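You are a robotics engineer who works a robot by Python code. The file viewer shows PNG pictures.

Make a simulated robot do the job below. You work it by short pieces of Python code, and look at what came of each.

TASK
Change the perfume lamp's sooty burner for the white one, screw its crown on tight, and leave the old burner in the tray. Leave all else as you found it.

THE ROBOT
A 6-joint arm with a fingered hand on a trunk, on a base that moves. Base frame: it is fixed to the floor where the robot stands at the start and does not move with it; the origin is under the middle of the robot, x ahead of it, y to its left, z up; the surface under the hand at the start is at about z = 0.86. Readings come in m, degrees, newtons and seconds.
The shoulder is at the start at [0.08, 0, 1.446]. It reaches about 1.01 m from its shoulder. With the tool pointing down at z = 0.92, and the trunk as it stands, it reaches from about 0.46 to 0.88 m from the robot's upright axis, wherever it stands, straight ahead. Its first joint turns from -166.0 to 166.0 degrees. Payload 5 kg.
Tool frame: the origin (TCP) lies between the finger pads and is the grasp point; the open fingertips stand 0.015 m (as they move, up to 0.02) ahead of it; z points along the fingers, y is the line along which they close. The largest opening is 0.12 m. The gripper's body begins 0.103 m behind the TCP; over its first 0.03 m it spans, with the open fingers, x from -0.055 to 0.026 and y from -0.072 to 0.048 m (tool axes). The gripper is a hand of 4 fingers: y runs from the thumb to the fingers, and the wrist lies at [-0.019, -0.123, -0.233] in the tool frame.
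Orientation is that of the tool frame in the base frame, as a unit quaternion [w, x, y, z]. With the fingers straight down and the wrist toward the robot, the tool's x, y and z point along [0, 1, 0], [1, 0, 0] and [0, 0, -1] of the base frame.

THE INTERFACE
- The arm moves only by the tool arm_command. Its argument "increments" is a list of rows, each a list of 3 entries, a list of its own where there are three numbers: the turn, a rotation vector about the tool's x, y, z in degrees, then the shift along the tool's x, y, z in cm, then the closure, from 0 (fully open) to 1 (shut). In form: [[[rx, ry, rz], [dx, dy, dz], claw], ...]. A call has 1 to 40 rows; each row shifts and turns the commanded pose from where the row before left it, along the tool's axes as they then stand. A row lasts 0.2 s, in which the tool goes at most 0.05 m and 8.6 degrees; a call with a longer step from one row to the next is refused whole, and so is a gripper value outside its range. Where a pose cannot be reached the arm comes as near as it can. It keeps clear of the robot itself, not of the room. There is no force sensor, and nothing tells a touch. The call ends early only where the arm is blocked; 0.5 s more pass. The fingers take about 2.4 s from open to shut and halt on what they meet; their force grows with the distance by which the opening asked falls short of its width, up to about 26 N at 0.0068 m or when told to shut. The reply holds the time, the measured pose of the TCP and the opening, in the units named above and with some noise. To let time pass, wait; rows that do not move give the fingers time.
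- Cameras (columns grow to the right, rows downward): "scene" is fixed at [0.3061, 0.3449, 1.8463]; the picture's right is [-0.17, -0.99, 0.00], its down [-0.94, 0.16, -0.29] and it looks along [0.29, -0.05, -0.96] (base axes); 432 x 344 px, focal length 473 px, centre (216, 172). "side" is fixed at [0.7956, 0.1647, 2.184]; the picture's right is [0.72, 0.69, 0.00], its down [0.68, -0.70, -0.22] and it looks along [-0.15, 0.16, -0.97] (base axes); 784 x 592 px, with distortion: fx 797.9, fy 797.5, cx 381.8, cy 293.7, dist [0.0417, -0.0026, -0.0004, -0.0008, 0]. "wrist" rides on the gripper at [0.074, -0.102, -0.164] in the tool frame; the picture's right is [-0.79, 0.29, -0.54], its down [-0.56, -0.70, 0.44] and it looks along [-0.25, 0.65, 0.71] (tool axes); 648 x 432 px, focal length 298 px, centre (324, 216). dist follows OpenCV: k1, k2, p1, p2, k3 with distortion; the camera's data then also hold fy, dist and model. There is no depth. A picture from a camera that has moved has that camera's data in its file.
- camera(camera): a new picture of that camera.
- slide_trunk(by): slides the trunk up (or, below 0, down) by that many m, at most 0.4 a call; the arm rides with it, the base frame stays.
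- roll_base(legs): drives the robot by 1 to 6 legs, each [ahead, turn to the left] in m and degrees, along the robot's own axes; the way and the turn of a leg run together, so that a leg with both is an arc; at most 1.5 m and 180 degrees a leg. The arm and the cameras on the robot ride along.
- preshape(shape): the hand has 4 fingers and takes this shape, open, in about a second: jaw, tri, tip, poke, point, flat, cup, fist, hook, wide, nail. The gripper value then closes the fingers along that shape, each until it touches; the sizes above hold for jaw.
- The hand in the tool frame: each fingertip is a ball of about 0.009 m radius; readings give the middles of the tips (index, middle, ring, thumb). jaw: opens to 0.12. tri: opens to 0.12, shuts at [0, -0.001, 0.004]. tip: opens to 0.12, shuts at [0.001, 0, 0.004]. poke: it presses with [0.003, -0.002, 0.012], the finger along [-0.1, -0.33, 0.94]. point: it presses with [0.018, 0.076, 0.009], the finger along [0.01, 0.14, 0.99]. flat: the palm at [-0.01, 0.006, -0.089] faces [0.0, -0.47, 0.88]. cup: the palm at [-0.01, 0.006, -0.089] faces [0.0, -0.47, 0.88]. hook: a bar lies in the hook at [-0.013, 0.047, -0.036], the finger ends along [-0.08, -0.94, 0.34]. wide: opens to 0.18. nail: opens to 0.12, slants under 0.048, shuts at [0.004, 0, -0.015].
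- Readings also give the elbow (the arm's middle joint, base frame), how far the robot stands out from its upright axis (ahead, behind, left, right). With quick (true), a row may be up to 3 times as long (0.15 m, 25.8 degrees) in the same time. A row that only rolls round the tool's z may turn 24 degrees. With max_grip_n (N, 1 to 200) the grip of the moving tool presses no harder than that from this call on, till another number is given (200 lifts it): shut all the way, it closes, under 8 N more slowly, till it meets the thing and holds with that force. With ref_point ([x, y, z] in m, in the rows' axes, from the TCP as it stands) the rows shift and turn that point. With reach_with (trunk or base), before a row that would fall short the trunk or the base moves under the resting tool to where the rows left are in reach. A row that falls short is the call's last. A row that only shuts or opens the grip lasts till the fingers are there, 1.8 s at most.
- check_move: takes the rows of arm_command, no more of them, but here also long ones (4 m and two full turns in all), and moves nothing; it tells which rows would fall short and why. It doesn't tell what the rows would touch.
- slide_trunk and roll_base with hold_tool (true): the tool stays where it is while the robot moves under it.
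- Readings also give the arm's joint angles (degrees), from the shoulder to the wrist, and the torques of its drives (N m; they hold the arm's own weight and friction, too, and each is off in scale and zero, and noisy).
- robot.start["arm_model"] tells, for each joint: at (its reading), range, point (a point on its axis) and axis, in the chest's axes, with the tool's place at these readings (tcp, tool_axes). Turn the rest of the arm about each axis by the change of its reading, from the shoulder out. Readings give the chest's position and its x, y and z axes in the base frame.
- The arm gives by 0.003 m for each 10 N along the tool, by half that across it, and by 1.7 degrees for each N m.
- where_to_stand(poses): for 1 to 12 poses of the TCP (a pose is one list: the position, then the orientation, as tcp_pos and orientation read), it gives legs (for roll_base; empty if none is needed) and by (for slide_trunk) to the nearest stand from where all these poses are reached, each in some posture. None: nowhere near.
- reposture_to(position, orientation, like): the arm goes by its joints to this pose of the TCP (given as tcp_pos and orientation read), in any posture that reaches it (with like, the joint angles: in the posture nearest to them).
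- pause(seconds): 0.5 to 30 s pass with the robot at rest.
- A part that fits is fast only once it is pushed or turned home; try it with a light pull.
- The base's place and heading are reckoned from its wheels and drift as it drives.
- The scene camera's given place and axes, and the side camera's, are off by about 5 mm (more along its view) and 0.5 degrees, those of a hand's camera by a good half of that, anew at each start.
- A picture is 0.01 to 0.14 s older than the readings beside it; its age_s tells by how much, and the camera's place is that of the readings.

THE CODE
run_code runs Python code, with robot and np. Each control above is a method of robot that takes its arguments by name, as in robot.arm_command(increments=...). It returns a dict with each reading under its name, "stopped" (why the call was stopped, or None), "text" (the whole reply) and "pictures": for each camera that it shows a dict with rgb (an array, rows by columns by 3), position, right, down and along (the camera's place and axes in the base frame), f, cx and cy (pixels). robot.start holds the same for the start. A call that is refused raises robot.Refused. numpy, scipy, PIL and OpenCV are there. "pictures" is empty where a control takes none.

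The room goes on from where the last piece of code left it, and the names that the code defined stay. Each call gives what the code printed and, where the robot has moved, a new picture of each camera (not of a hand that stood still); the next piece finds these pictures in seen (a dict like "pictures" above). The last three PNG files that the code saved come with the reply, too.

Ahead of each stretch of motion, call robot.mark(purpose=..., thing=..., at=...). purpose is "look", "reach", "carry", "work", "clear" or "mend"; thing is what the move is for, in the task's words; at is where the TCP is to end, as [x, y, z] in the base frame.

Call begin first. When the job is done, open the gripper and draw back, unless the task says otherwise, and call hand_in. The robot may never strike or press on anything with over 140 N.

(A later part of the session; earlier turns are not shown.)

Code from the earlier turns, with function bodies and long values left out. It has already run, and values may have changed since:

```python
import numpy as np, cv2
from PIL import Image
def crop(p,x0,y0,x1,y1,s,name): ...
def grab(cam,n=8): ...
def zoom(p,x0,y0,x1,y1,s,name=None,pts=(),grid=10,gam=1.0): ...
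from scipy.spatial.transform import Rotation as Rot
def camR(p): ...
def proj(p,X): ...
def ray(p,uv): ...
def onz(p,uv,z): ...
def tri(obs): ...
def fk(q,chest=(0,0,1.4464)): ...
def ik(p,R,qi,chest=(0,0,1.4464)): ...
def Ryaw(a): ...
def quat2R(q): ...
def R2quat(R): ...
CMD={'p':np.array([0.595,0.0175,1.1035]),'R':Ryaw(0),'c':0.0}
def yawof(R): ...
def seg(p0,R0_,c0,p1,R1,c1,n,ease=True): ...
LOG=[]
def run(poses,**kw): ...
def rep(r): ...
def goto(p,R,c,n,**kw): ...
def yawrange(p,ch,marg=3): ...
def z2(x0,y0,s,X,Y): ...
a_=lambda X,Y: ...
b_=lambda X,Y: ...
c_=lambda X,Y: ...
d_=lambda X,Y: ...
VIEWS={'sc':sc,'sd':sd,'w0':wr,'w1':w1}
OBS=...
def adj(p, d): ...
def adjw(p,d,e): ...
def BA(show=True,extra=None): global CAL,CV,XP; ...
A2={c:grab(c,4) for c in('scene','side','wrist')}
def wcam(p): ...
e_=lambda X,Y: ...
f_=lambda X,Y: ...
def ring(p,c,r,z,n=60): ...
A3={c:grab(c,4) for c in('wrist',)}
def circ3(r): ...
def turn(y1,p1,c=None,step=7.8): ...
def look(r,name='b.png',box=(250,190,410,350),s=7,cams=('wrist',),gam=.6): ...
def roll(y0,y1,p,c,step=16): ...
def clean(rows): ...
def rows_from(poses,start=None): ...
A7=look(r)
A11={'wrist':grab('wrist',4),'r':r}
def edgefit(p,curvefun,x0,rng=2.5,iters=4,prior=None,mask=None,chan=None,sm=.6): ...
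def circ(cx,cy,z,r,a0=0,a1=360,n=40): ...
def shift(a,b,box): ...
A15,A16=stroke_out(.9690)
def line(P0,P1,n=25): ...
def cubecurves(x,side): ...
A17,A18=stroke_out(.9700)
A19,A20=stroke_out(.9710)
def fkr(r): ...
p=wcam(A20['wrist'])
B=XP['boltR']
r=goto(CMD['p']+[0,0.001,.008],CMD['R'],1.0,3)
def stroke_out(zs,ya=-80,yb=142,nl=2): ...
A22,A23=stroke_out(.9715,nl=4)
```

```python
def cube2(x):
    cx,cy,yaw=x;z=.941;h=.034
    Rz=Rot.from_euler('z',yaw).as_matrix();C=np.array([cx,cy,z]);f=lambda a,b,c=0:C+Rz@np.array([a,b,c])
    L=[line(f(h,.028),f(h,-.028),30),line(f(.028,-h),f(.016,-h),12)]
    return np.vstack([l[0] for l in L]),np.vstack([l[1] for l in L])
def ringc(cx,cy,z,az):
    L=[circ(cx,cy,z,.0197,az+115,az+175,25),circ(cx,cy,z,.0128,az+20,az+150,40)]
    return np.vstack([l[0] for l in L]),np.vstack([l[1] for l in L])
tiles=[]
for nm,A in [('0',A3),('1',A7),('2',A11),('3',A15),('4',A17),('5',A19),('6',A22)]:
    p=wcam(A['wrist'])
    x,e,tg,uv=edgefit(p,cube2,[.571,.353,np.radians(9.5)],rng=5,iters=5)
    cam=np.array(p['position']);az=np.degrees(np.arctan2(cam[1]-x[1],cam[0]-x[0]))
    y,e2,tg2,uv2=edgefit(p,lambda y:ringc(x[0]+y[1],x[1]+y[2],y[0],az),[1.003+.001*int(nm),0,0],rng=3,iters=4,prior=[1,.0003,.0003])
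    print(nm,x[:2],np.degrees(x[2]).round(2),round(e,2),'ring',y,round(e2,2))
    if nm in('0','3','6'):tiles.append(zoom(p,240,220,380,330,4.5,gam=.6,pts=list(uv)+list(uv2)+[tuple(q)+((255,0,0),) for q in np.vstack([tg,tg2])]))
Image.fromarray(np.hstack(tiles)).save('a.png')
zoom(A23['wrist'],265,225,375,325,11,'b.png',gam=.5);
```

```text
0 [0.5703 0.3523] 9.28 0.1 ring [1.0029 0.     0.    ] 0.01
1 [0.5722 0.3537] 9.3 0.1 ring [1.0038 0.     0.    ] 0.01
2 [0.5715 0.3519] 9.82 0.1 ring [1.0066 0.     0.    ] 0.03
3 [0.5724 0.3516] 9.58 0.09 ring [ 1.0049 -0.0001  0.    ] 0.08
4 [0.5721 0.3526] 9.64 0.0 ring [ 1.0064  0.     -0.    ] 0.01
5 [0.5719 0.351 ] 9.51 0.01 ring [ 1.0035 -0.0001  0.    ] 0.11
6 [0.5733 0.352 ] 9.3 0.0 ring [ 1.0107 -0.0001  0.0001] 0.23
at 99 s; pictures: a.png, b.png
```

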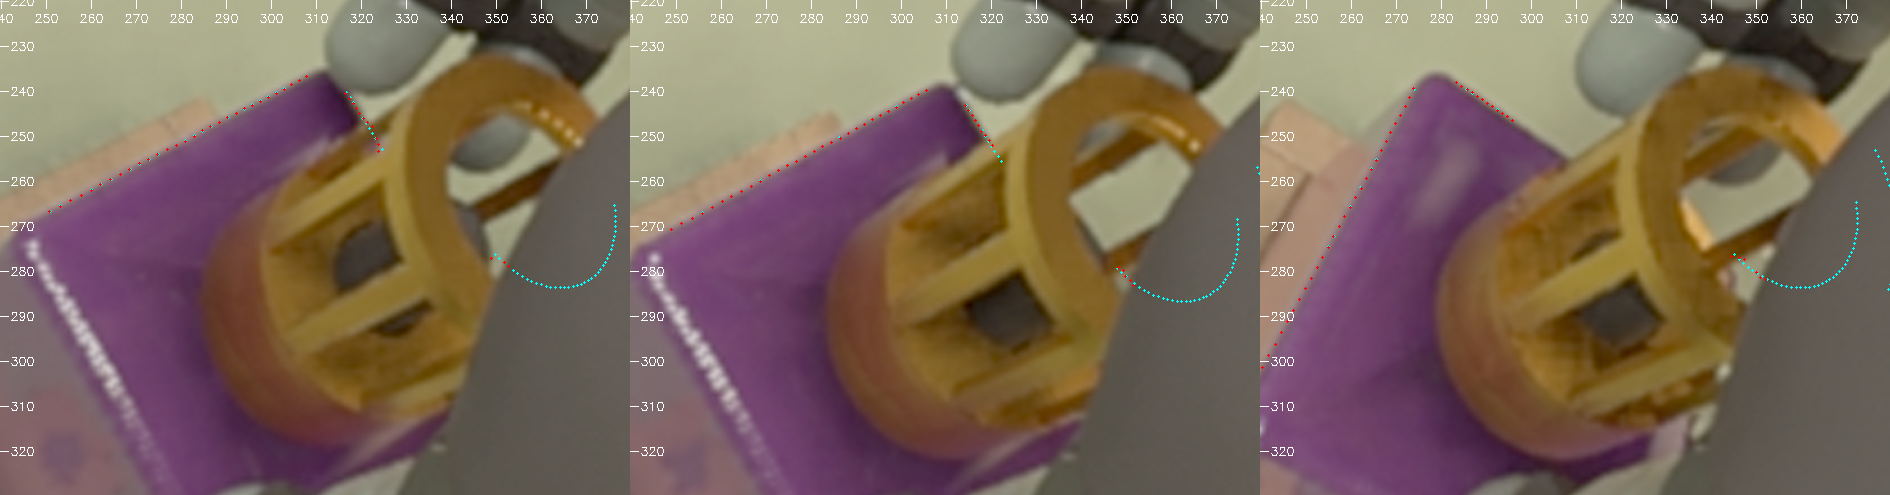

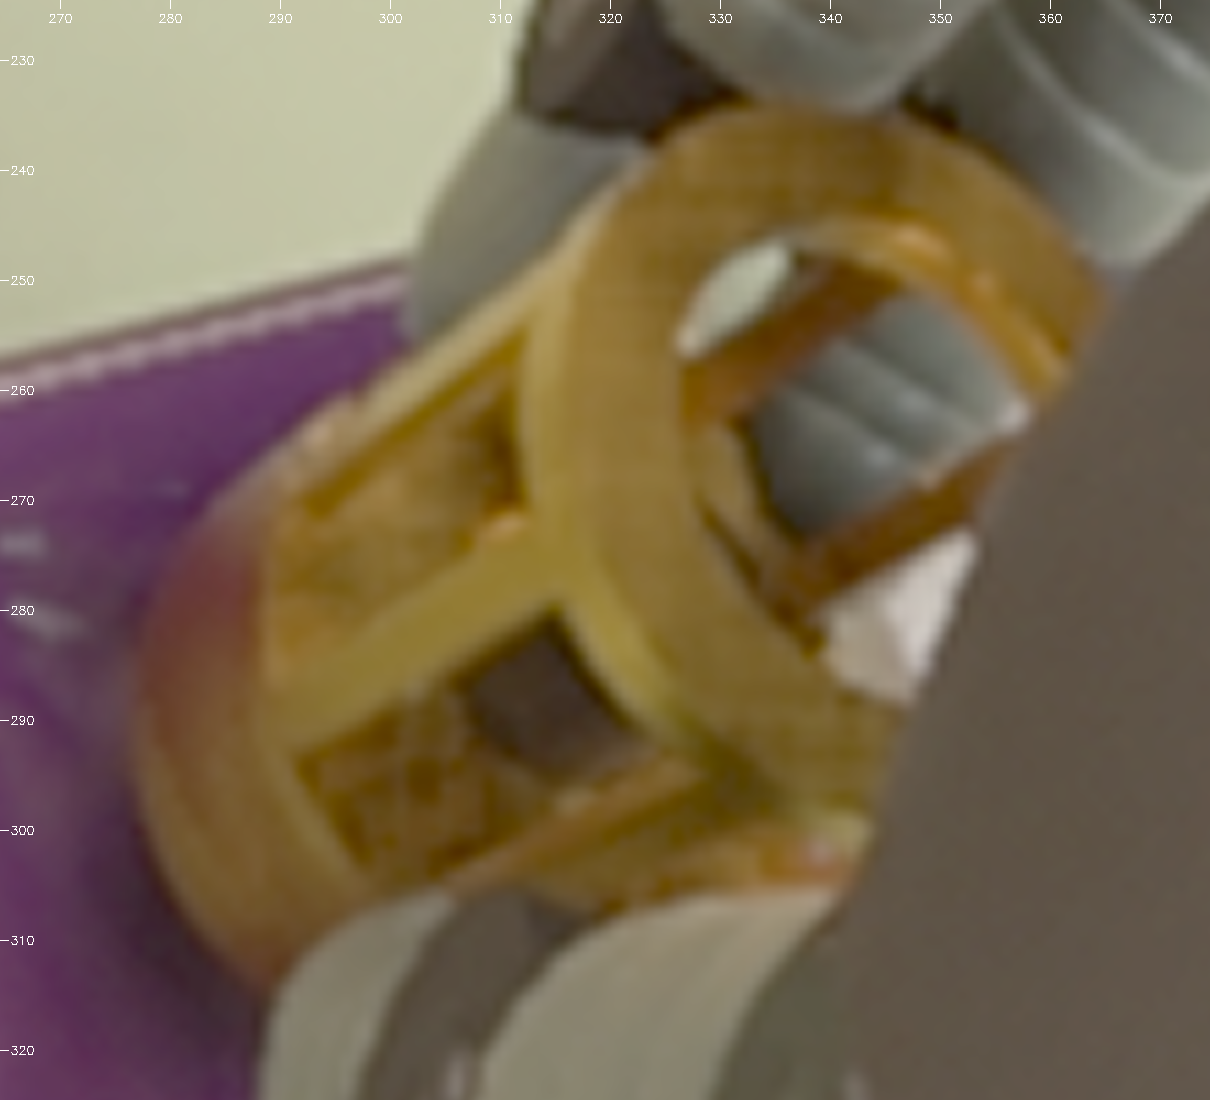

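```python
def cube2(x):
    cx,cy,yaw=x;z=.941;h=.034
    Rz=Rot.from_euler('z',yaw).as_matrix();C=np.array([cx,cy,z]);f=lambda a,b,c=0:C+Rz@np.array([a,b,c])
    L=[line(f(h,.028),f(h,-.028),30),line(f(.027,-h),f(.019,-h),12)]
    return np.vstack([l[0] for l in L]),np.vstack([l[1] for l in L])
def ringc(cx,cy,z,az):
    L=[circ(cx,cy,z,.0197,az-150,az-60,30),circ(cx,cy,z,.0128,az-100,az+15,40)]
    return np.vstack([l[0] for l in L]),np.vstack([l[1] for l in L])
tiles=[]
for nm,A in [('0',A3),('1',A7),('2',A11),('3',A15),('4',A17),('5',A19),('6',A22)]:
    p=wcam(A['wrist'])
    x,e,tg,uv=edgefit(p,cube2,[.572,.353,np.radians(9.5)],rng=4,iters=5)
    cam=np.array(p['position']);az=np.degrees(np.arctan2(cam[1]-x[1],cam[0]-x[0]))
    y,e2,tg2,uv2=edgefit(p,lambda y:ringc(y[1],y[2],y[0],az),[1.003+.001*int(nm),x[0],x[1]],rng=3,iters=4,prior=[1,.0002,.0002])
    y3,e3,tg3,uv3=edgefit(p,lambda y:circ(x[0],x[1],y[0],.0197,az-40,az+30,30),[.947+.001*int(nm)],rng=3,iters=4)
    print(nm,x[:2],np.degrees(x[2]).round(2),round(e,2),'ring',y[0].round(4),(y[1:]-x[:2]).round(4),round(e2,2),'band',y3,round(e3,2))
    if nm in('0','3','6'):tiles.append(zoom(p,240,220,380,330,4.5,gam=.6,pts=list(uv)+list(uv2)+list(uv3)+[tuple(q)+((255,0,0),) for q in np.vstack([tg,tg2,tg3])]))
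Image.fromarray(np.hstack(tiles)).save('a.png')
```

```text
0 [0.5703 0.3523] 9.3 0.1 ring 1.0039 [0.0001 0.    ] 0.43 band [0.9457] 0.21
1 [0.5721 0.3539] 9.33 0.1 ring 1.005 [-0.0004 -0.    ] 0.51 band [0.9469] 0.31
2 [0.5715 0.3518] 9.83 0.1 ring 1.0038 [-0.0003 -0.0001] 0.38 band [0.9463] 0.6
3 [0.5724 0.3517] 9.58 0.1 ring 1.0032 [0.0002 0.0001] 0.2 band [0.9465] 0.4
4 [0.5721 0.3526] 9.66 0.01 ring 1.0074 [-0.0001  0.    ] 0.35 band [0.9488] 0.6
5 [0.5719 0.351 ] 9.52 0.0 ring 1.0142 [0.0007 0.0084] 0.51 band [0.9497] 0.61
6 [0.5733 0.352 ] 9.3 0.01 ring 1.0124 [0.0002 0.0029] 0.4 band [0.9512] 0.53
at 99 s; pictures: a.png
```

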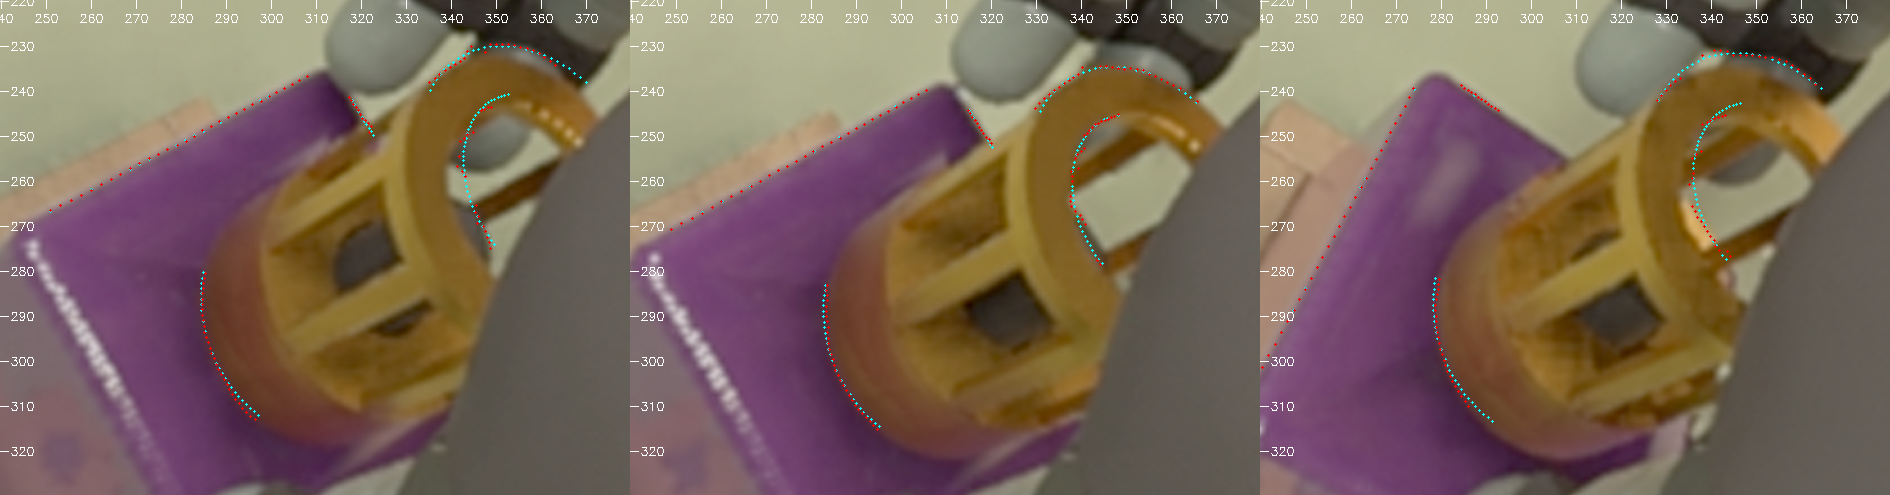

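```python
def orange(p):
    im=p['rgb'].astype(float)+6;o=(im[...,0]+im[...,1]*.5-1.5*im[...,2])/(im.sum(2));o=np.clip((o-.15)/.25,0,1)
    q=dict(p);q['rgb']=np.repeat((255*o**(1/.6))[...,None],3,2);return q
def ringc(cx,cy,z,az):
    L=[circ(cx,cy,z,.0197,az-150,az-75,30),circ(cx,cy,z,.0128,az-60,az+15,30)]
    return np.vstack([l[0] for l in L]),np.vstack([l[1] for l in L])
tiles=[]
for nm,A in [('0',A3),('1',A7),('2',A11),('3',A15),('4',A17),('5',A19),('6',A22)]:
    p=wcam(A['wrist']);po=orange(p)
    x,e,tg,uv=edgefit(p,cube2,[.572,.353,np.radians(9.5)],rng=4,iters=5)
    cam=np.array(p['position']);az=np.degrees(np.arctan2(cam[1]-x[1],cam[0]-x[0]))
    y,e2,tg2,uv2=edgefit(po,lambda y:ringc(y[1],y[2],y[0],az),[1.001+.001*int(nm),x[0],x[1]],rng=4,iters=5,prior=[1,.0001,.0001])
    print(nm,x[:2],np.degrees(x[2]).round(2),round(e,2),'ring',y[0].round(4),(y[1:]-x[:2]).round(4),round(e2,2))
    if nm in('0','3','6'):tiles.append(zoom(p,240,220,380,330,4.5,gam=.6,pts=list(uv)+list(uv2)+[tuple(q)+((255,0,0),) for q in np.vstack([tg,tg2])]))
Image.fromarray(np.hstack(tiles)).save('a.png')
```

```text
0 [0.5703 0.3523] 9.3 0.1 ring 1.0008 [-0.0001 -0.    ] 0.27
1 [0.5721 0.3539] 9.33 0.1 ring 1.0024 [-0.0001 -0.    ] 0.3
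2 [0.5715 0.3518] 9.83 0.1 ring 1.003 [-0.0003 -0.    ] 0.38
3 [0.5724 0.3517] 9.58 0.1 ring 1.0036 [ 0. -0.] 0.3
4 [0.5721 0.3526] 9.66 0.01 ring 1.0048 [-0.0011 -0.    ] 0.13
5 [0.5719 0.351 ] 9.52 0.0 ring 1.0056 [-0.0013  0.    ] 0.2
6 [0.5733 0.352 ] 9.3 0.01 ring 1.0065 [-0.0014  0.    ] 0.21
at 99 s; pictures: a.png
```

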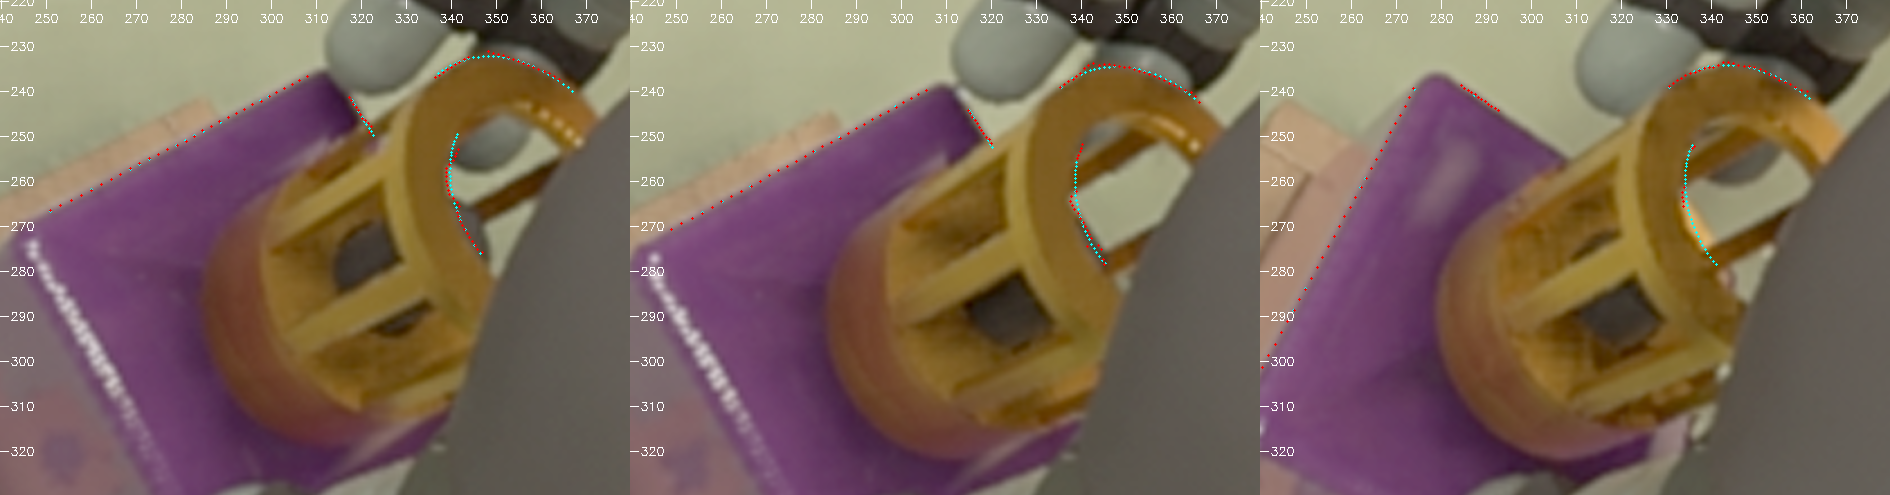

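```python
CC=np.array([.571,.353])
def meas(r): return (np.array(r['tcp_pos'])+fk(np.array(r['joint angles']),np.array(r['chest position']))[0])/2
OFF=np.array([0.0006,0.0030])   # command minus reached, sideways
def stroke_out(zs,ya=-80,yb=142,nl=3):
    global OFF
    pz=np.r_[CC+OFF,zs]
    ps=seg(CMD['p'],CMD['R'],1.,pz,CMD['R'],1.,nl)+[(pz,CMD['R'],0.5)]+roll(yawof(CMD['R']),ya,pz,.5)
    t=robot.check_move(increments=rows_from(ps))['text'];assert t.startswith('every'),t
    r=run(ps);Aa={'wrist':grab('wrist',4),'r':r}
    e=CC-meas(r)[:2];print('centre error',e*1e3)
    pz2=np.r_[CC+OFF+.8*e,zs+.0005]
    ps=[(pz2,CMD['R'],.6),(pz2,CMD['R'],1.0)]
    r=run(ps);print(circ3(r),meas(r))
    OFF=OFF+.3*e
    ps=turn(yb,np.r_[CC+OFF,zs+.002]);pe=ps[-1][0]
    ps+=[(pe+[0,0,.004],Ryaw(yb),1.),(pe+[0,0,.008],Ryaw(yb),1.)]
    r=run(ps);print(circ3(r),meas(r));OFF=OFF+.4*(CC-meas(r)[:2]);print('OFF',OFF)
    Ab=look(r,'a.png',box=(160,220,380,410),s=5)
    zoom(Aa['wrist'],250,190,410,350,7,'b.png',gam=.6);return Aa,Ab
def rise(A,z0):
    p=wcam(A['wrist']);po=orange(p)
    x,e,tg,uv=edgefit(p,cube2,[.572,.353,np.radians(9.5)],rng=4,iters=5)
    cam=np.array(p['position']);az=np.degrees(np.arctan2(cam[1]-x[1],cam[0]-x[0]))
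    y,e2,tg2,uv2=edgefit(po,lambda y:ringc(y[1],y[2],y[0],az),[z0,x[0]-.001,x[1]],rng=4,iters=5,prior=[1,.0001,.0001])
    print('cube',x[:2],np.degrees(x[2]).round(2),round(e,2),'ring',y[0].round(4),(y[1:]-x[:2]).round(4),round(e2,2))
A24,A25=stroke_out(.9725);rise(A24,1.007)
```

```text
t 105.0 stop None tcp [0.5712, 0.3527, 0.9731] err mm [-0.4 -3.3  0.6] yaw -79.7 rot err [ 0.14 -0.33  0.33] w 0.0603
  tips [[0.0106, 0.0387, 0.0046], [-0.0106, 0.0392, 0.0048], [-0.0328, -0.0076, -0.0653], [-0.0006, -0.0418, 0.0035]]
  q [-46.3, 43.8, 0.0, 47.1, -31.7, -111.2, 119.7] tau [1.6, 26.81, -0.55, 8.52, -1.31, -0.61, 0.04] chest [-0.0004, 0.0015, 1.5065]
centre error [-0.2601 -0.5944]
t 107.7 stop None tcp [0.5734, 0.3524, 0.974] err mm [ 2.  -3.1  1. ] yaw -79.4 rot err [ 0.03 -0.34  0.55] w 0.0296
  tips [[0.0116, 0.0232, 0.0049], [-0.0124, 0.0238, 0.0044], [-0.0331, -0.0071, -0.075], [-0.0003, -0.0247, 0.003]]
  q [-46.2, 43.5, 0.0, 47.8, -31.8, -111.4, 119.2] tau [2.3, 27.04, -0.37, 7.97, -1.76, -1.11, 0.02] chest [0.0009, 0.0001, 1.5062]
(array([-0.001 ,  0.0009]), np.float64(0.025602075499536185), array([0.5726, 0.3513, 0.97  ])) [0.5731 0.3521 0.9738]
t 114.5 stop None tcp [0.5712, 0.3507, 0.9842] err mm [-0.3 -5.1  1.7] yaw 142.7 rot err [0.   0.   0.72] w 0.0284
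  tips [[0.0107, 0.0246, 0.0045], [-0.0124, 0.0238, 0.0044], [-0.033, -0.0047, -0.0766], [0.0008, -0.0242, 0.0034]]
  q [-25.9, 47.8, 0.0, 41.3, 33.8, -105.0, -112.4] tau [1.39, 29.02, 0.04, 8.31, 1.17, -0.41, 0.07] chest [0.001, -0.0004, 1.506]
(array([-0.0001,  0.0014]), np.float64(0.02559303820115202), array([0.5701, 0.3516, 0.9802])) [0.5711 0.3503 0.9843]
OFF [0.0005 0.0039]
cube [0.5726 0.3534] 9.0 0.01 ring 1.0076 [-0.0011  0.    ] 0.18
at 115 s; pictures: scene, wrist, side, a.png, b.png
```

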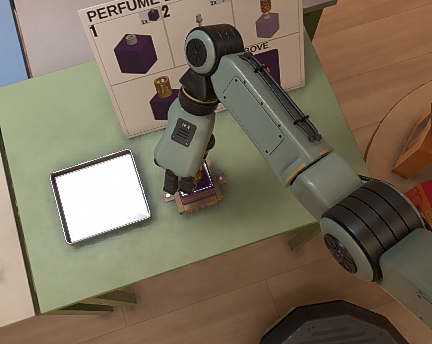

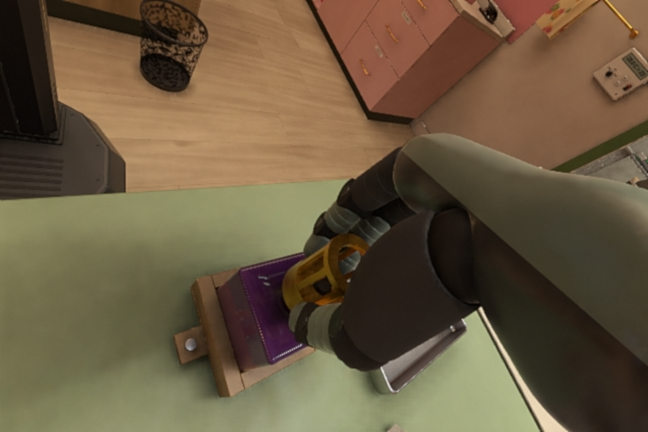

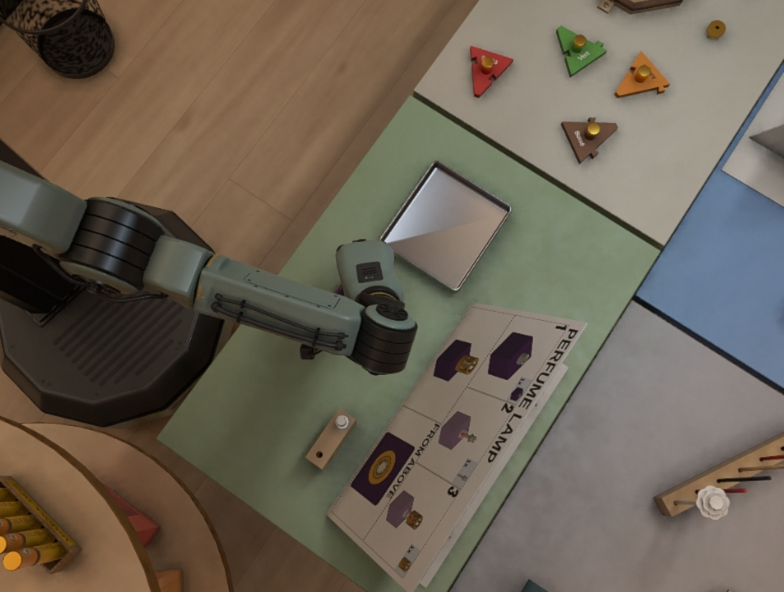

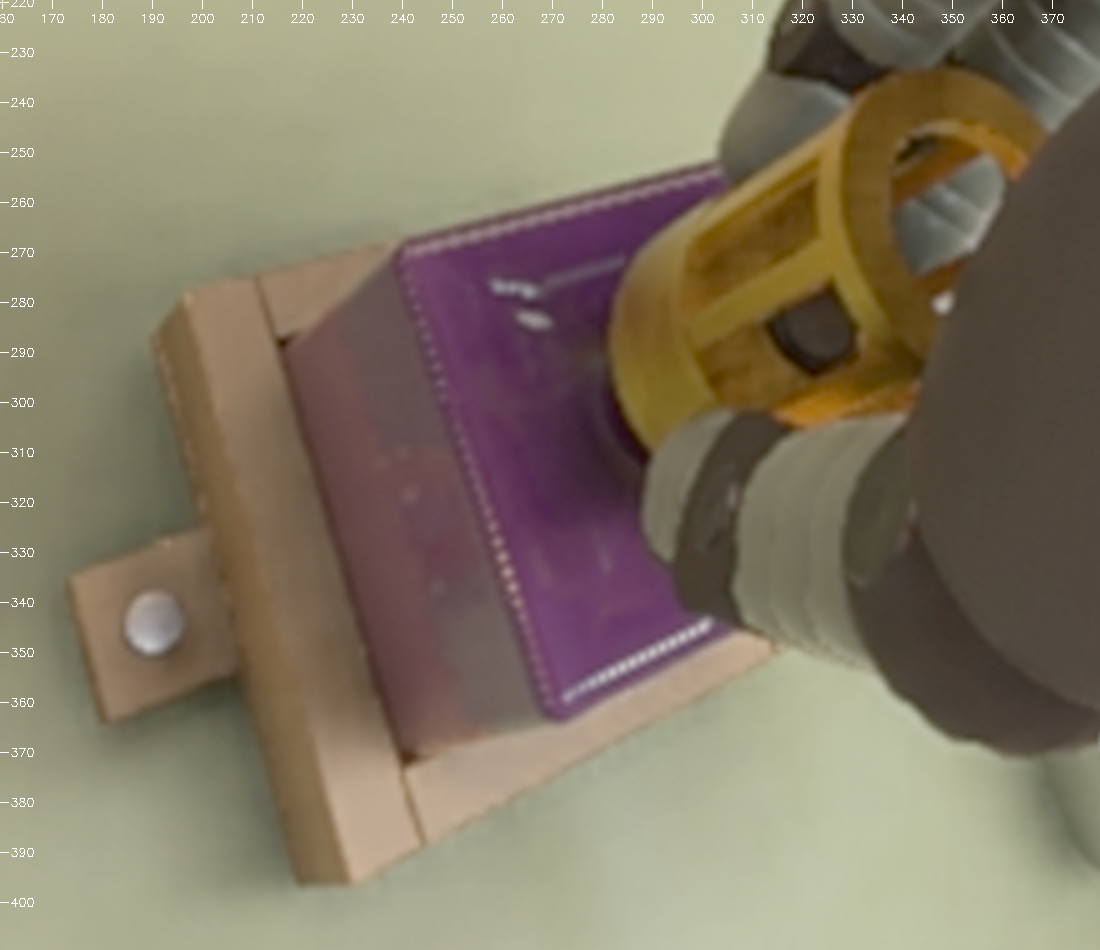

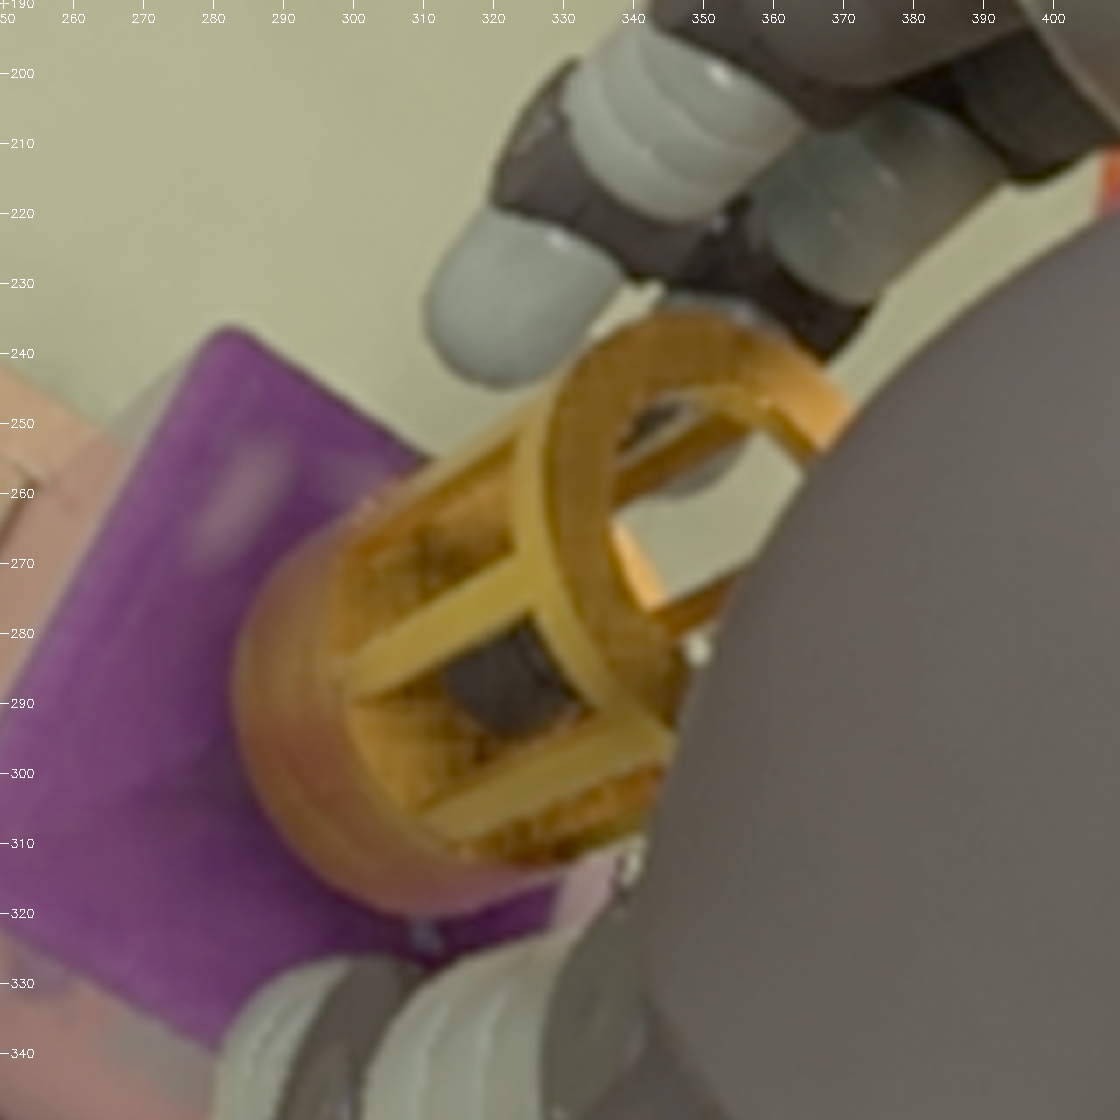

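```python
Image.fromarray(np.hstack([zoom(A25['wrist'],165,260,275,405,7,gam=.6),zoom(A22['wrist'],150,230,290,375,7,gam=.6)])).save('a.png')
zoom(A3['wrist'],0,130,400,260,4,'b.png',gam=.8);
zoom(A22['wrist'],0,0,400,260,3.5,'c.png',gam=.8);
```

```text
at 115 s; pictures: a.png, b.png, c.png
```

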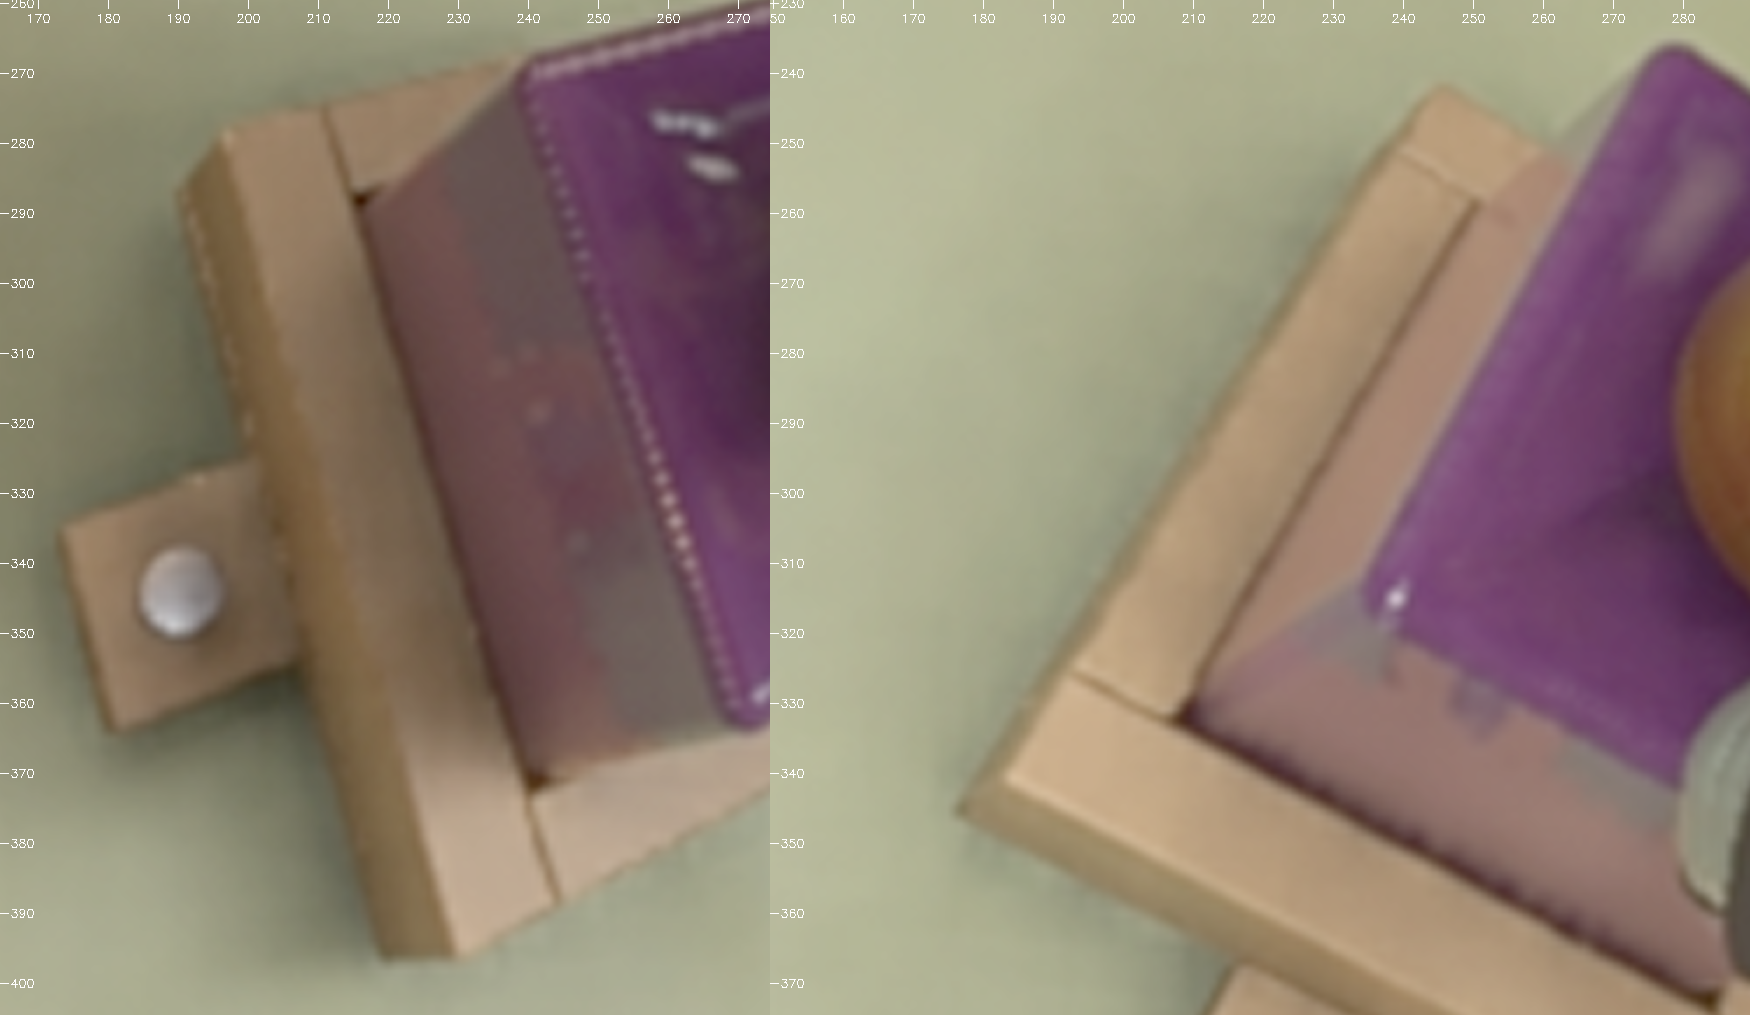

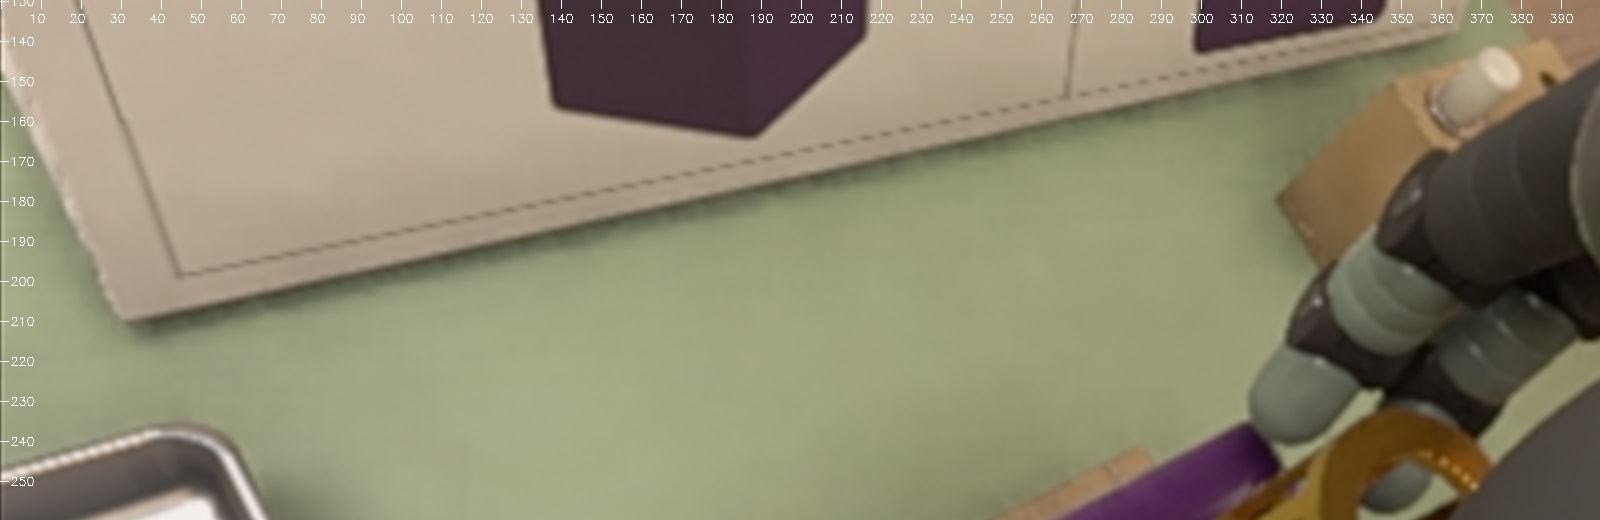

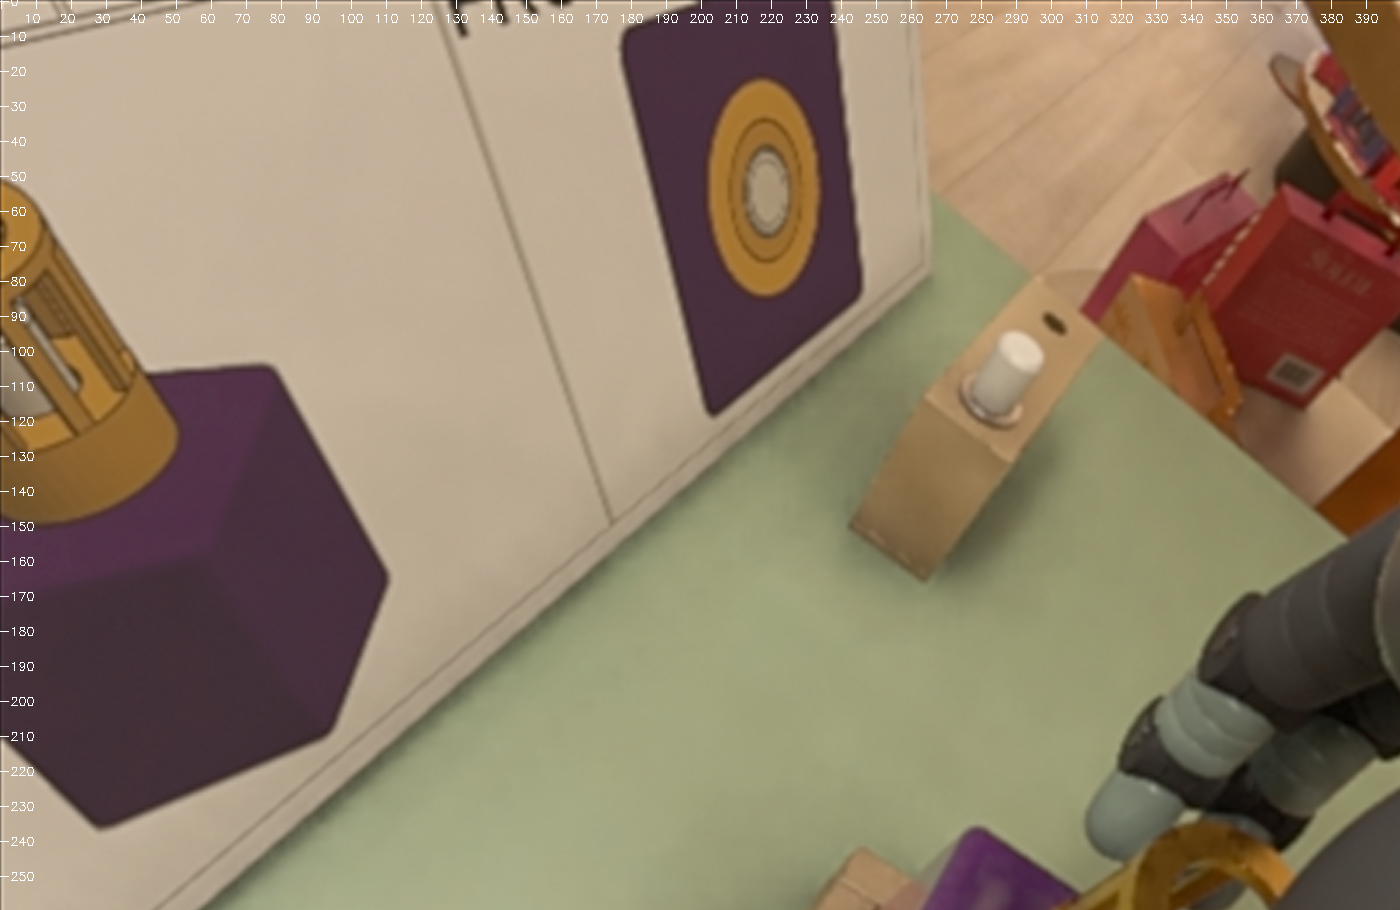

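```python
VIEWS.update({'w3':A3['wrist'],'w22':A22['wrist'],'w25':A25['wrist']})
new={'hFL':{'w22':(183.3,340.5),'w3':(192.8,287),'w2':(173.5,303.7),'w1':(75.7,296.3),'sc':(166,170.3)},
'hFLb':{'w22':(176.2,345.3),'w3':(185.5,296.5),'w2':(168.5,310)},
'hFR':{'w25':(230,396.7),'w22':(245.8,241.7),'w3':(284.3,241),'w2':(255.3,260.7),'sc':(208.5,157)},
'hNL':{'w3':(256,401.3),'w2':(224,396.3),'w1':(62,409.5),'sc':(179,212)},
'hNR':{'w25':(197,278.3),'w1':(185.5,380.7),'sc':(222.7,197)},
'iFL':{'w22':(207.5,332.3),'w3':(215,293),'w2':(192.3,308.3),'sd':(389,296)},
'iFR':{'w25':(240,373.3),'w22':(251,258.3),'sd':(366,330.5)},
'iNL':{'w3':(261,374.7),'w2':(229,375),'w1':(81.7,390)},
'sFLb':{'w1':(262.7,250.5),'w2':(292.3,201.7),'w3':(319,180),'w22':(242.3,150)},
'sNLb':{'w1':(265,270),'w2':(303.3,218.3),'w22':(264,165.3),'w0':(119,212),'sc':(255,133.5)},
'sFL':{'w1':(281.3,232.5),'w2':(315,178),'w3':(347.7,150.7),'w22':(264.3,112.7),'sd':(356,420)},
'b_nl':{'w22':(287.7,130.7)},'white':{'w3':(374.5,146.5),'w22':(291,100.3)},'hole':{'w22':(300.7,92)},'ctr':{'w22':(218.7,54.5)},
'j3':{'w22':(174.5,149),'w3':(266.3,154)},'j5':{'w3':(44.7,198.3)},'cbr':{'w22':(265.5,78)},'boltR':{'w25':(190.3,344)},'boltL':{'w3':(200.5,356.5)}}
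for k,v in new.items():OBS.setdefault(k,{}).update(v)
def toolpt(A,f): return np.array(A['r']['tcp_pos'])+quat2R(A['r']['orientation'])@np.array(f)
TIPS=[(A2,0,(325.5,224.2)),(A2,1,(348.3,240.3)),(A3,0,(322.6,229.5)),(A22,0,(320.6,234.8)),(A24,0,(321,234.2)),(A15,0,(321.6,231.6))]
def extra(cv,X,x):
    return np.concatenate([(proj(adj(A['wrist'],x[12:18]),toolpt(A,A['r']['fingertips'][i]))-uv)/1.2 for A,i,uv in TIPS])
BA(extra=extra)
print(extra(None,None,np.r_[CAL])*1.2)
for uv,k in [((190,287),'hNR'),((219,396.7),'hFR')]:
    o,d=ray(CV['w25'],uv);t=np.linalg.lstsq(d[:2,None],XP[k][:2]-o[:2],rcond=None)[0];print(o+d*t)
```

```text
cost 67.93733644825822 cal [[-0.35  1.53  3.13]
 [ 0.14  0.39  0.38]
 [-0.33 -0.79  2.36]
 [-0.32 -0.19 -0.25]
 [ 1.61 -2.21  3.47]
 [-0.19  0.09  0.04]]
crown [0.5711 0.3528 1.0036] [0.4 0.5 1. ] {'sc': [0.1, 0.3], 'sd': [-0.5, 0.1], 'w1': [-0.2, -0.4], 'w2': [0.0, 0.1]}
boltL [0.5617 0.4123 0.8672] [0.5 0.5 1.4] {'sc': [0.0, 0.3], 'sd': [-0.2, -0.1], 'w1': [-0.1, 0.2], 'w2': [0.1, -0.2], 'w3': [-0.1, -0.2]}
boltR [0.5809 0.2946 0.8683] [0.4 0.4 1.5] {'sc': [0.3, 0.0], 'sd': [0.0, -0.1], 'w1': [0.1, 0.2], 'w25': [0.1, 0.1]}
white [0.6894 0.1903 0.9494] [0.5 0.5 1. ] {'sc': [-0.2, 0.1], 'sd': [0.3, 0.6], 'w0': [-0.1, 0.0], 'w1': [-0.1, 0.1], 'w2': [-0.3, -0.0], 'w3': [0.1, 0.2], 'w22': [0.4, -0.2]}
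hole [0.6994 0.1306 0.9265] [0.6 0.6 1.2] {'sc': [-0.1, -0.1], 'sd': [0.2, 0.1], 'w0': [-0.0, 0.1], 'w1': [0.0, -0.0], 'w22': [0.1, 0.1]}
b_nl [0.6718 0.2026 0.9255] [0.5 0.5 1.1] {'sc': [0.3, -0.6], 'sd': [0.0, -0.2], 'w0': [0.1, -0.2], 'w1': [0.5, -0.2], 'w22': [-0.0, 1.1]}
b_nr [0.6861 0.1128 0.9264] [0.7 0.7 1.3] {'sc': [-0.3, -0.2], 'sd': [0.1, -0.2], 'w0': [0.1, 0.3], 'w1': [0.1, -0.0]}
ctr [0.7821 0.1837 0.9216] [0.7 0.7 1.2] {'sc': [-0.0, 0.1], 'sd': [0.4, -0.2], 'w0': [0.2, -0.1], 'w1': [0.2, 0.1], 'w2': [0.1, 0.2], 'w22': [-0.0, 0.0]}
j1 [0.7735 0.4874 0.9855] [0.9 0.8 1.3] {'sc': [0.1, -0.1], 'sd': [0.2, -0.2], 'w1': [0.1, 0.0]}
j2 [0.7938 0.3552 0.9865] [0.8 0.6 1.1] {'sc': [0.3, 0.0], 'sd': [-0.0, 0.1], 'w1': [-0.2, -0.3], 'w2': [0.1, 0.1]}
j3 [0.7386 0.2788 0.8722] [0.6 0.6 1.2] {'sc': [0.1, -0.1], 'sd': [-0.0, 0.2], 'w0': [-0.2, 0.3], 'w1': [-0.4, 0.1], 'w2': [-0.1, -0.3], 'w22': [0.1, 0.1], 'w3': [0.1, -0.3]}
j4 [0.8333 0.0905 0.9866] [0.9 0.9 1.3] {'sc': [-0.1, 0.1], 'sd': [-0.2, 0.4], 'w0': [-0.3, -0.4], 'w1': [0.2, 0.1], 'w2': [-0.1, 0.2]}
cbr [0.7688 0.0697 0.8645] [0.8 0.9 1.5] {'sc': [0.0, 0.0], 'sd': [-0.3, -0.3], 'w0': [0.2, 0.2], 'w1': [-0.7, 0.0], 'w2': [-0.1, 0.4], 'w22': [-0.1, -1.4]}
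red2 [0.8341 0.2929 1.039 ] [0.8 0.7 1.1] {'sc': [0.3, 0.3], 'sd': [-0.2, 0.2], 'w1': [-0.5, 0.2], 'w2': [0.1, -0.4]}
red3 [0.8578 0.1611 1.0459] [0.9 0.8 1.2] {'sc': [-0.1, -0.2], 'sd': [0.3, -0.3], 'w0': [0.1, 0.3], 'w1': [0.1, 0.3], 'w2': [0.1, -0.2]}
j5 [0.7081 0.4778 0.8715] [0.8 0.6 1.5] {'sc': [-0.1, 0.0], 'sd': [0.2, 0.2], 'w1': [-0.3, 0.1], 'w2': [0.2, -0.1], 'w3': [0.0, 0.0]}
hFL [0.6101 0.4077 0.8881] [0.4 0.5 1.3] {'w22': [0.1, -0.0], 'w3': [-0.1, 0.1], 'w2': [0.1, 0.0], 'w1': [0.1, -0.2], 'sc': [-0.3, 0.0]}
hFLb [0.6102 0.4073 0.8601] [0.5 0.6 2.2] {'w22': [0.0, 0.0], 'w3': [-0.2, -0.2], 'w2': [0.3, 0.2]}
hFR [0.6255 0.3147 0.8882] [0.4 0.4 1. ] {'w25': [-0.0, 0.1], 'w22': [-0.4, -0.1], 'w3': [0.6, 0.1], 'w2': [0.0, 0.5], 'sc': [-0.4, -0.2]}
hNL [0.5167 0.392  0.888 ] [0.5 0.5 1.3] {'w3': [-0.1, -0.0], 'w2': [0.1, -0.3], 'w1': [-0.1, 0.2], 'sc': [0.0, 0.0]}
hNR [0.5329 0.2987 0.8906] [0.5 0.4 1.4] {'w25': [-0.2, -0.3], 'w1': [-0.2, -0.4], 'sc': [-0.2, 0.1]}
iFL [0.6001 0.3937 0.8879] [0.4 0.5 1.5] {'w22': [0.2, 0.0], 'w3': [-0.0, 0.2], 'w2': [0.0, -0.1], 'sd': [0.6, 0.2]}
iFR [0.6118 0.3243 0.889 ] [0.4 0.4 1.1] {'w25': [0.0, -0.2], 'w22': [-0.2, -0.2], 'sd': [-0.2, 0.1]}
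iNL [0.5304 0.3823 0.8886] [0.4 0.5 1.4] {'w3': [-0.1, 0.3], 'w2': [0.1, -0.1], 'w1': [0.0, -0.2]}
sFLb [0.7019 0.2074 0.8611] [0.8 1.3 1.9] {'w1': [0.3, -0.1], 'w2': [-0.2, 0.0], 'w3': [-0.2, -0.3], 'w22': [0.3, 0.3]}
sNLb [0.6716 0.2025 0.8618] [0.5 0.6 1.3] {'w1': [0.7, -0.2], 'w2': [-0.4, 0.2], 'w22': [0.1, 0.2], 'w0': [-0.0, -0.2], 'sc': [0.0, 0.0]}
sFL [0.7025 0.207  0.9257] [0.6 0.8 1.2] {'w1': [0.8, 0.3], 'w2': [-0.6, 0.4], 'w3': [-0.0, -0.6], 'w22': [-0.5, -0.2], 'sd': [-0.8, -0.6]}
[-0.6307 -0.0805 -0.5428  1.8267 -0.9415 -0.1651  0.7719 -0.0296  2.5343 -0.8766  1.3415  2.9208]
[0.5331 0.2989 0.8643]
[0.6251 0.3148 0.8598]
at 115 s; pictures: none, as the robot has not moved
```

```python
from scipy.interpolate import PchipInterpolator
def path(wps,vmax=.032,wmax=7.5,nmin=3,ends=(True,True)):
    # wps: (xyz, yaw or R, closure); a smooth curve from the commanded pose through them
    Ps=[CMD['p']]+[np.array(w[0],float) for w in wps]
    Rs=[CMD['R']]+[Ryaw(w[1]) if np.isscalar(w[1]) else w[1] for w in wps];Cs=[CMD['c']]+[w[2] for w in wps]
    Y=np.unwrap([yawof(R) for R in Rs],period=360)
    TL=[Rot.from_matrix(Ryaw(y).T@R).as_rotvec(degrees=True) for y,R in zip(Y,Rs)]
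    V=np.c_[np.array(Ps),Y,np.array(TL),Cs]
    d=np.maximum(np.linalg.norm(np.diff(V[:,:3],axis=0),axis=1)/vmax,np.linalg.norm(np.diff(V[:,3:7],axis=0),axis=1)/wmax)+1e-3
    u=np.r_[0,np.cumsum(d)];F=PchipInterpolator(u,V);n=max(nmin,int(np.ceil(u[-1]))+1)
    while True:
        w=np.ones(n)
        if ends[0]:w[0]=.4;w[1]=min(w[1],.8)
        if ends[1]:w[-1]=.3;w[-2]=min(w[-2],.7)
        X=F(np.cumsum(w)/w.sum()*u[-1])
        ps=[(x[:3],Ryaw(x[3])@Rot.from_rotvec(x[4:7],degrees=True).as_matrix(),float(np.clip(x[7],0,1))) for x in X]
        rows=rows_from(ps)
        if max(np.linalg.norm(r_[0]) for r_ in rows)<8.4 and max(np.linalg.norm(r_[1]) for r_ in rows)<min(4.8,vmax*140):return ps
        n+=1
def chk(ps):
    t=robot.check_move(increments=rows_from(ps))['text'];assert t.startswith('every'),t
CMD['p']=CMD['p']+[-.0003,-.0045,.001];CMD['R']=Ryaw(142.5)
print(CMD['p'])
robot.mark(purpose='carry',thing="the crown, aside onto the table",at=[.555,.20,.879])
ps=path([([.571,.3525,1.005],142.5,1),([.571,.350,1.022],141,1),([.563,.27,1.015],120,1),([.555,.205,.94],100,1),([.555,.20,.886],100,1)],vmax=.026)
print(len(ps));[print(p_[0],round(yawof(p_[1]))) for p_ in ps];chk(ps)
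r=run(ps);print(meas(r))
A26=look(r,cams=('wrist','side','scene'))
```

```text
[0.5712 0.3513 0.9835]
12
[0.5711 0.3524 0.9942] 142
[0.571  0.3514 1.018 ] 142
[0.5701 0.338  1.0215] 137
[0.567  0.3075 1.0194] 130
[0.5637 0.2762 1.016 ] 122
[0.561  0.2537 1.0081] 115
[0.5582 0.2319 0.9891] 108
[0.5559 0.2142 0.9644] 102
[0.555  0.2049 0.9394] 100
[0.555  0.2014 0.9141] 100
[0.555  0.2001 0.8946] 100
[0.555 0.2   0.886] 100
t 117.5 stop None tcp [0.5542, 0.201, 0.8889] err mm [-0.8  1.   2.9] yaw 100.1 rot err [ 0.14 -0.33  0.1 ] w 0.0284
  tips [[0.0107, 0.0229, 0.0053], [-0.0124, 0.0238, 0.0044], [-0.033, -0.0047, -0.0766], [-0.0003, -0.0258, 0.0024]]
  q [-9.1, 20.5, 0.0, 73.1, 37.2, -93.3, -88.7] tau [0.69, 19.39, -0.23, 9.32, 1.28, 0.03, 0.11] chest [0.0008, -0.0006, 1.506]
[0.5544 0.2005 0.8886]
at 117 s; pictures: scene, wrist, side, b.png
```

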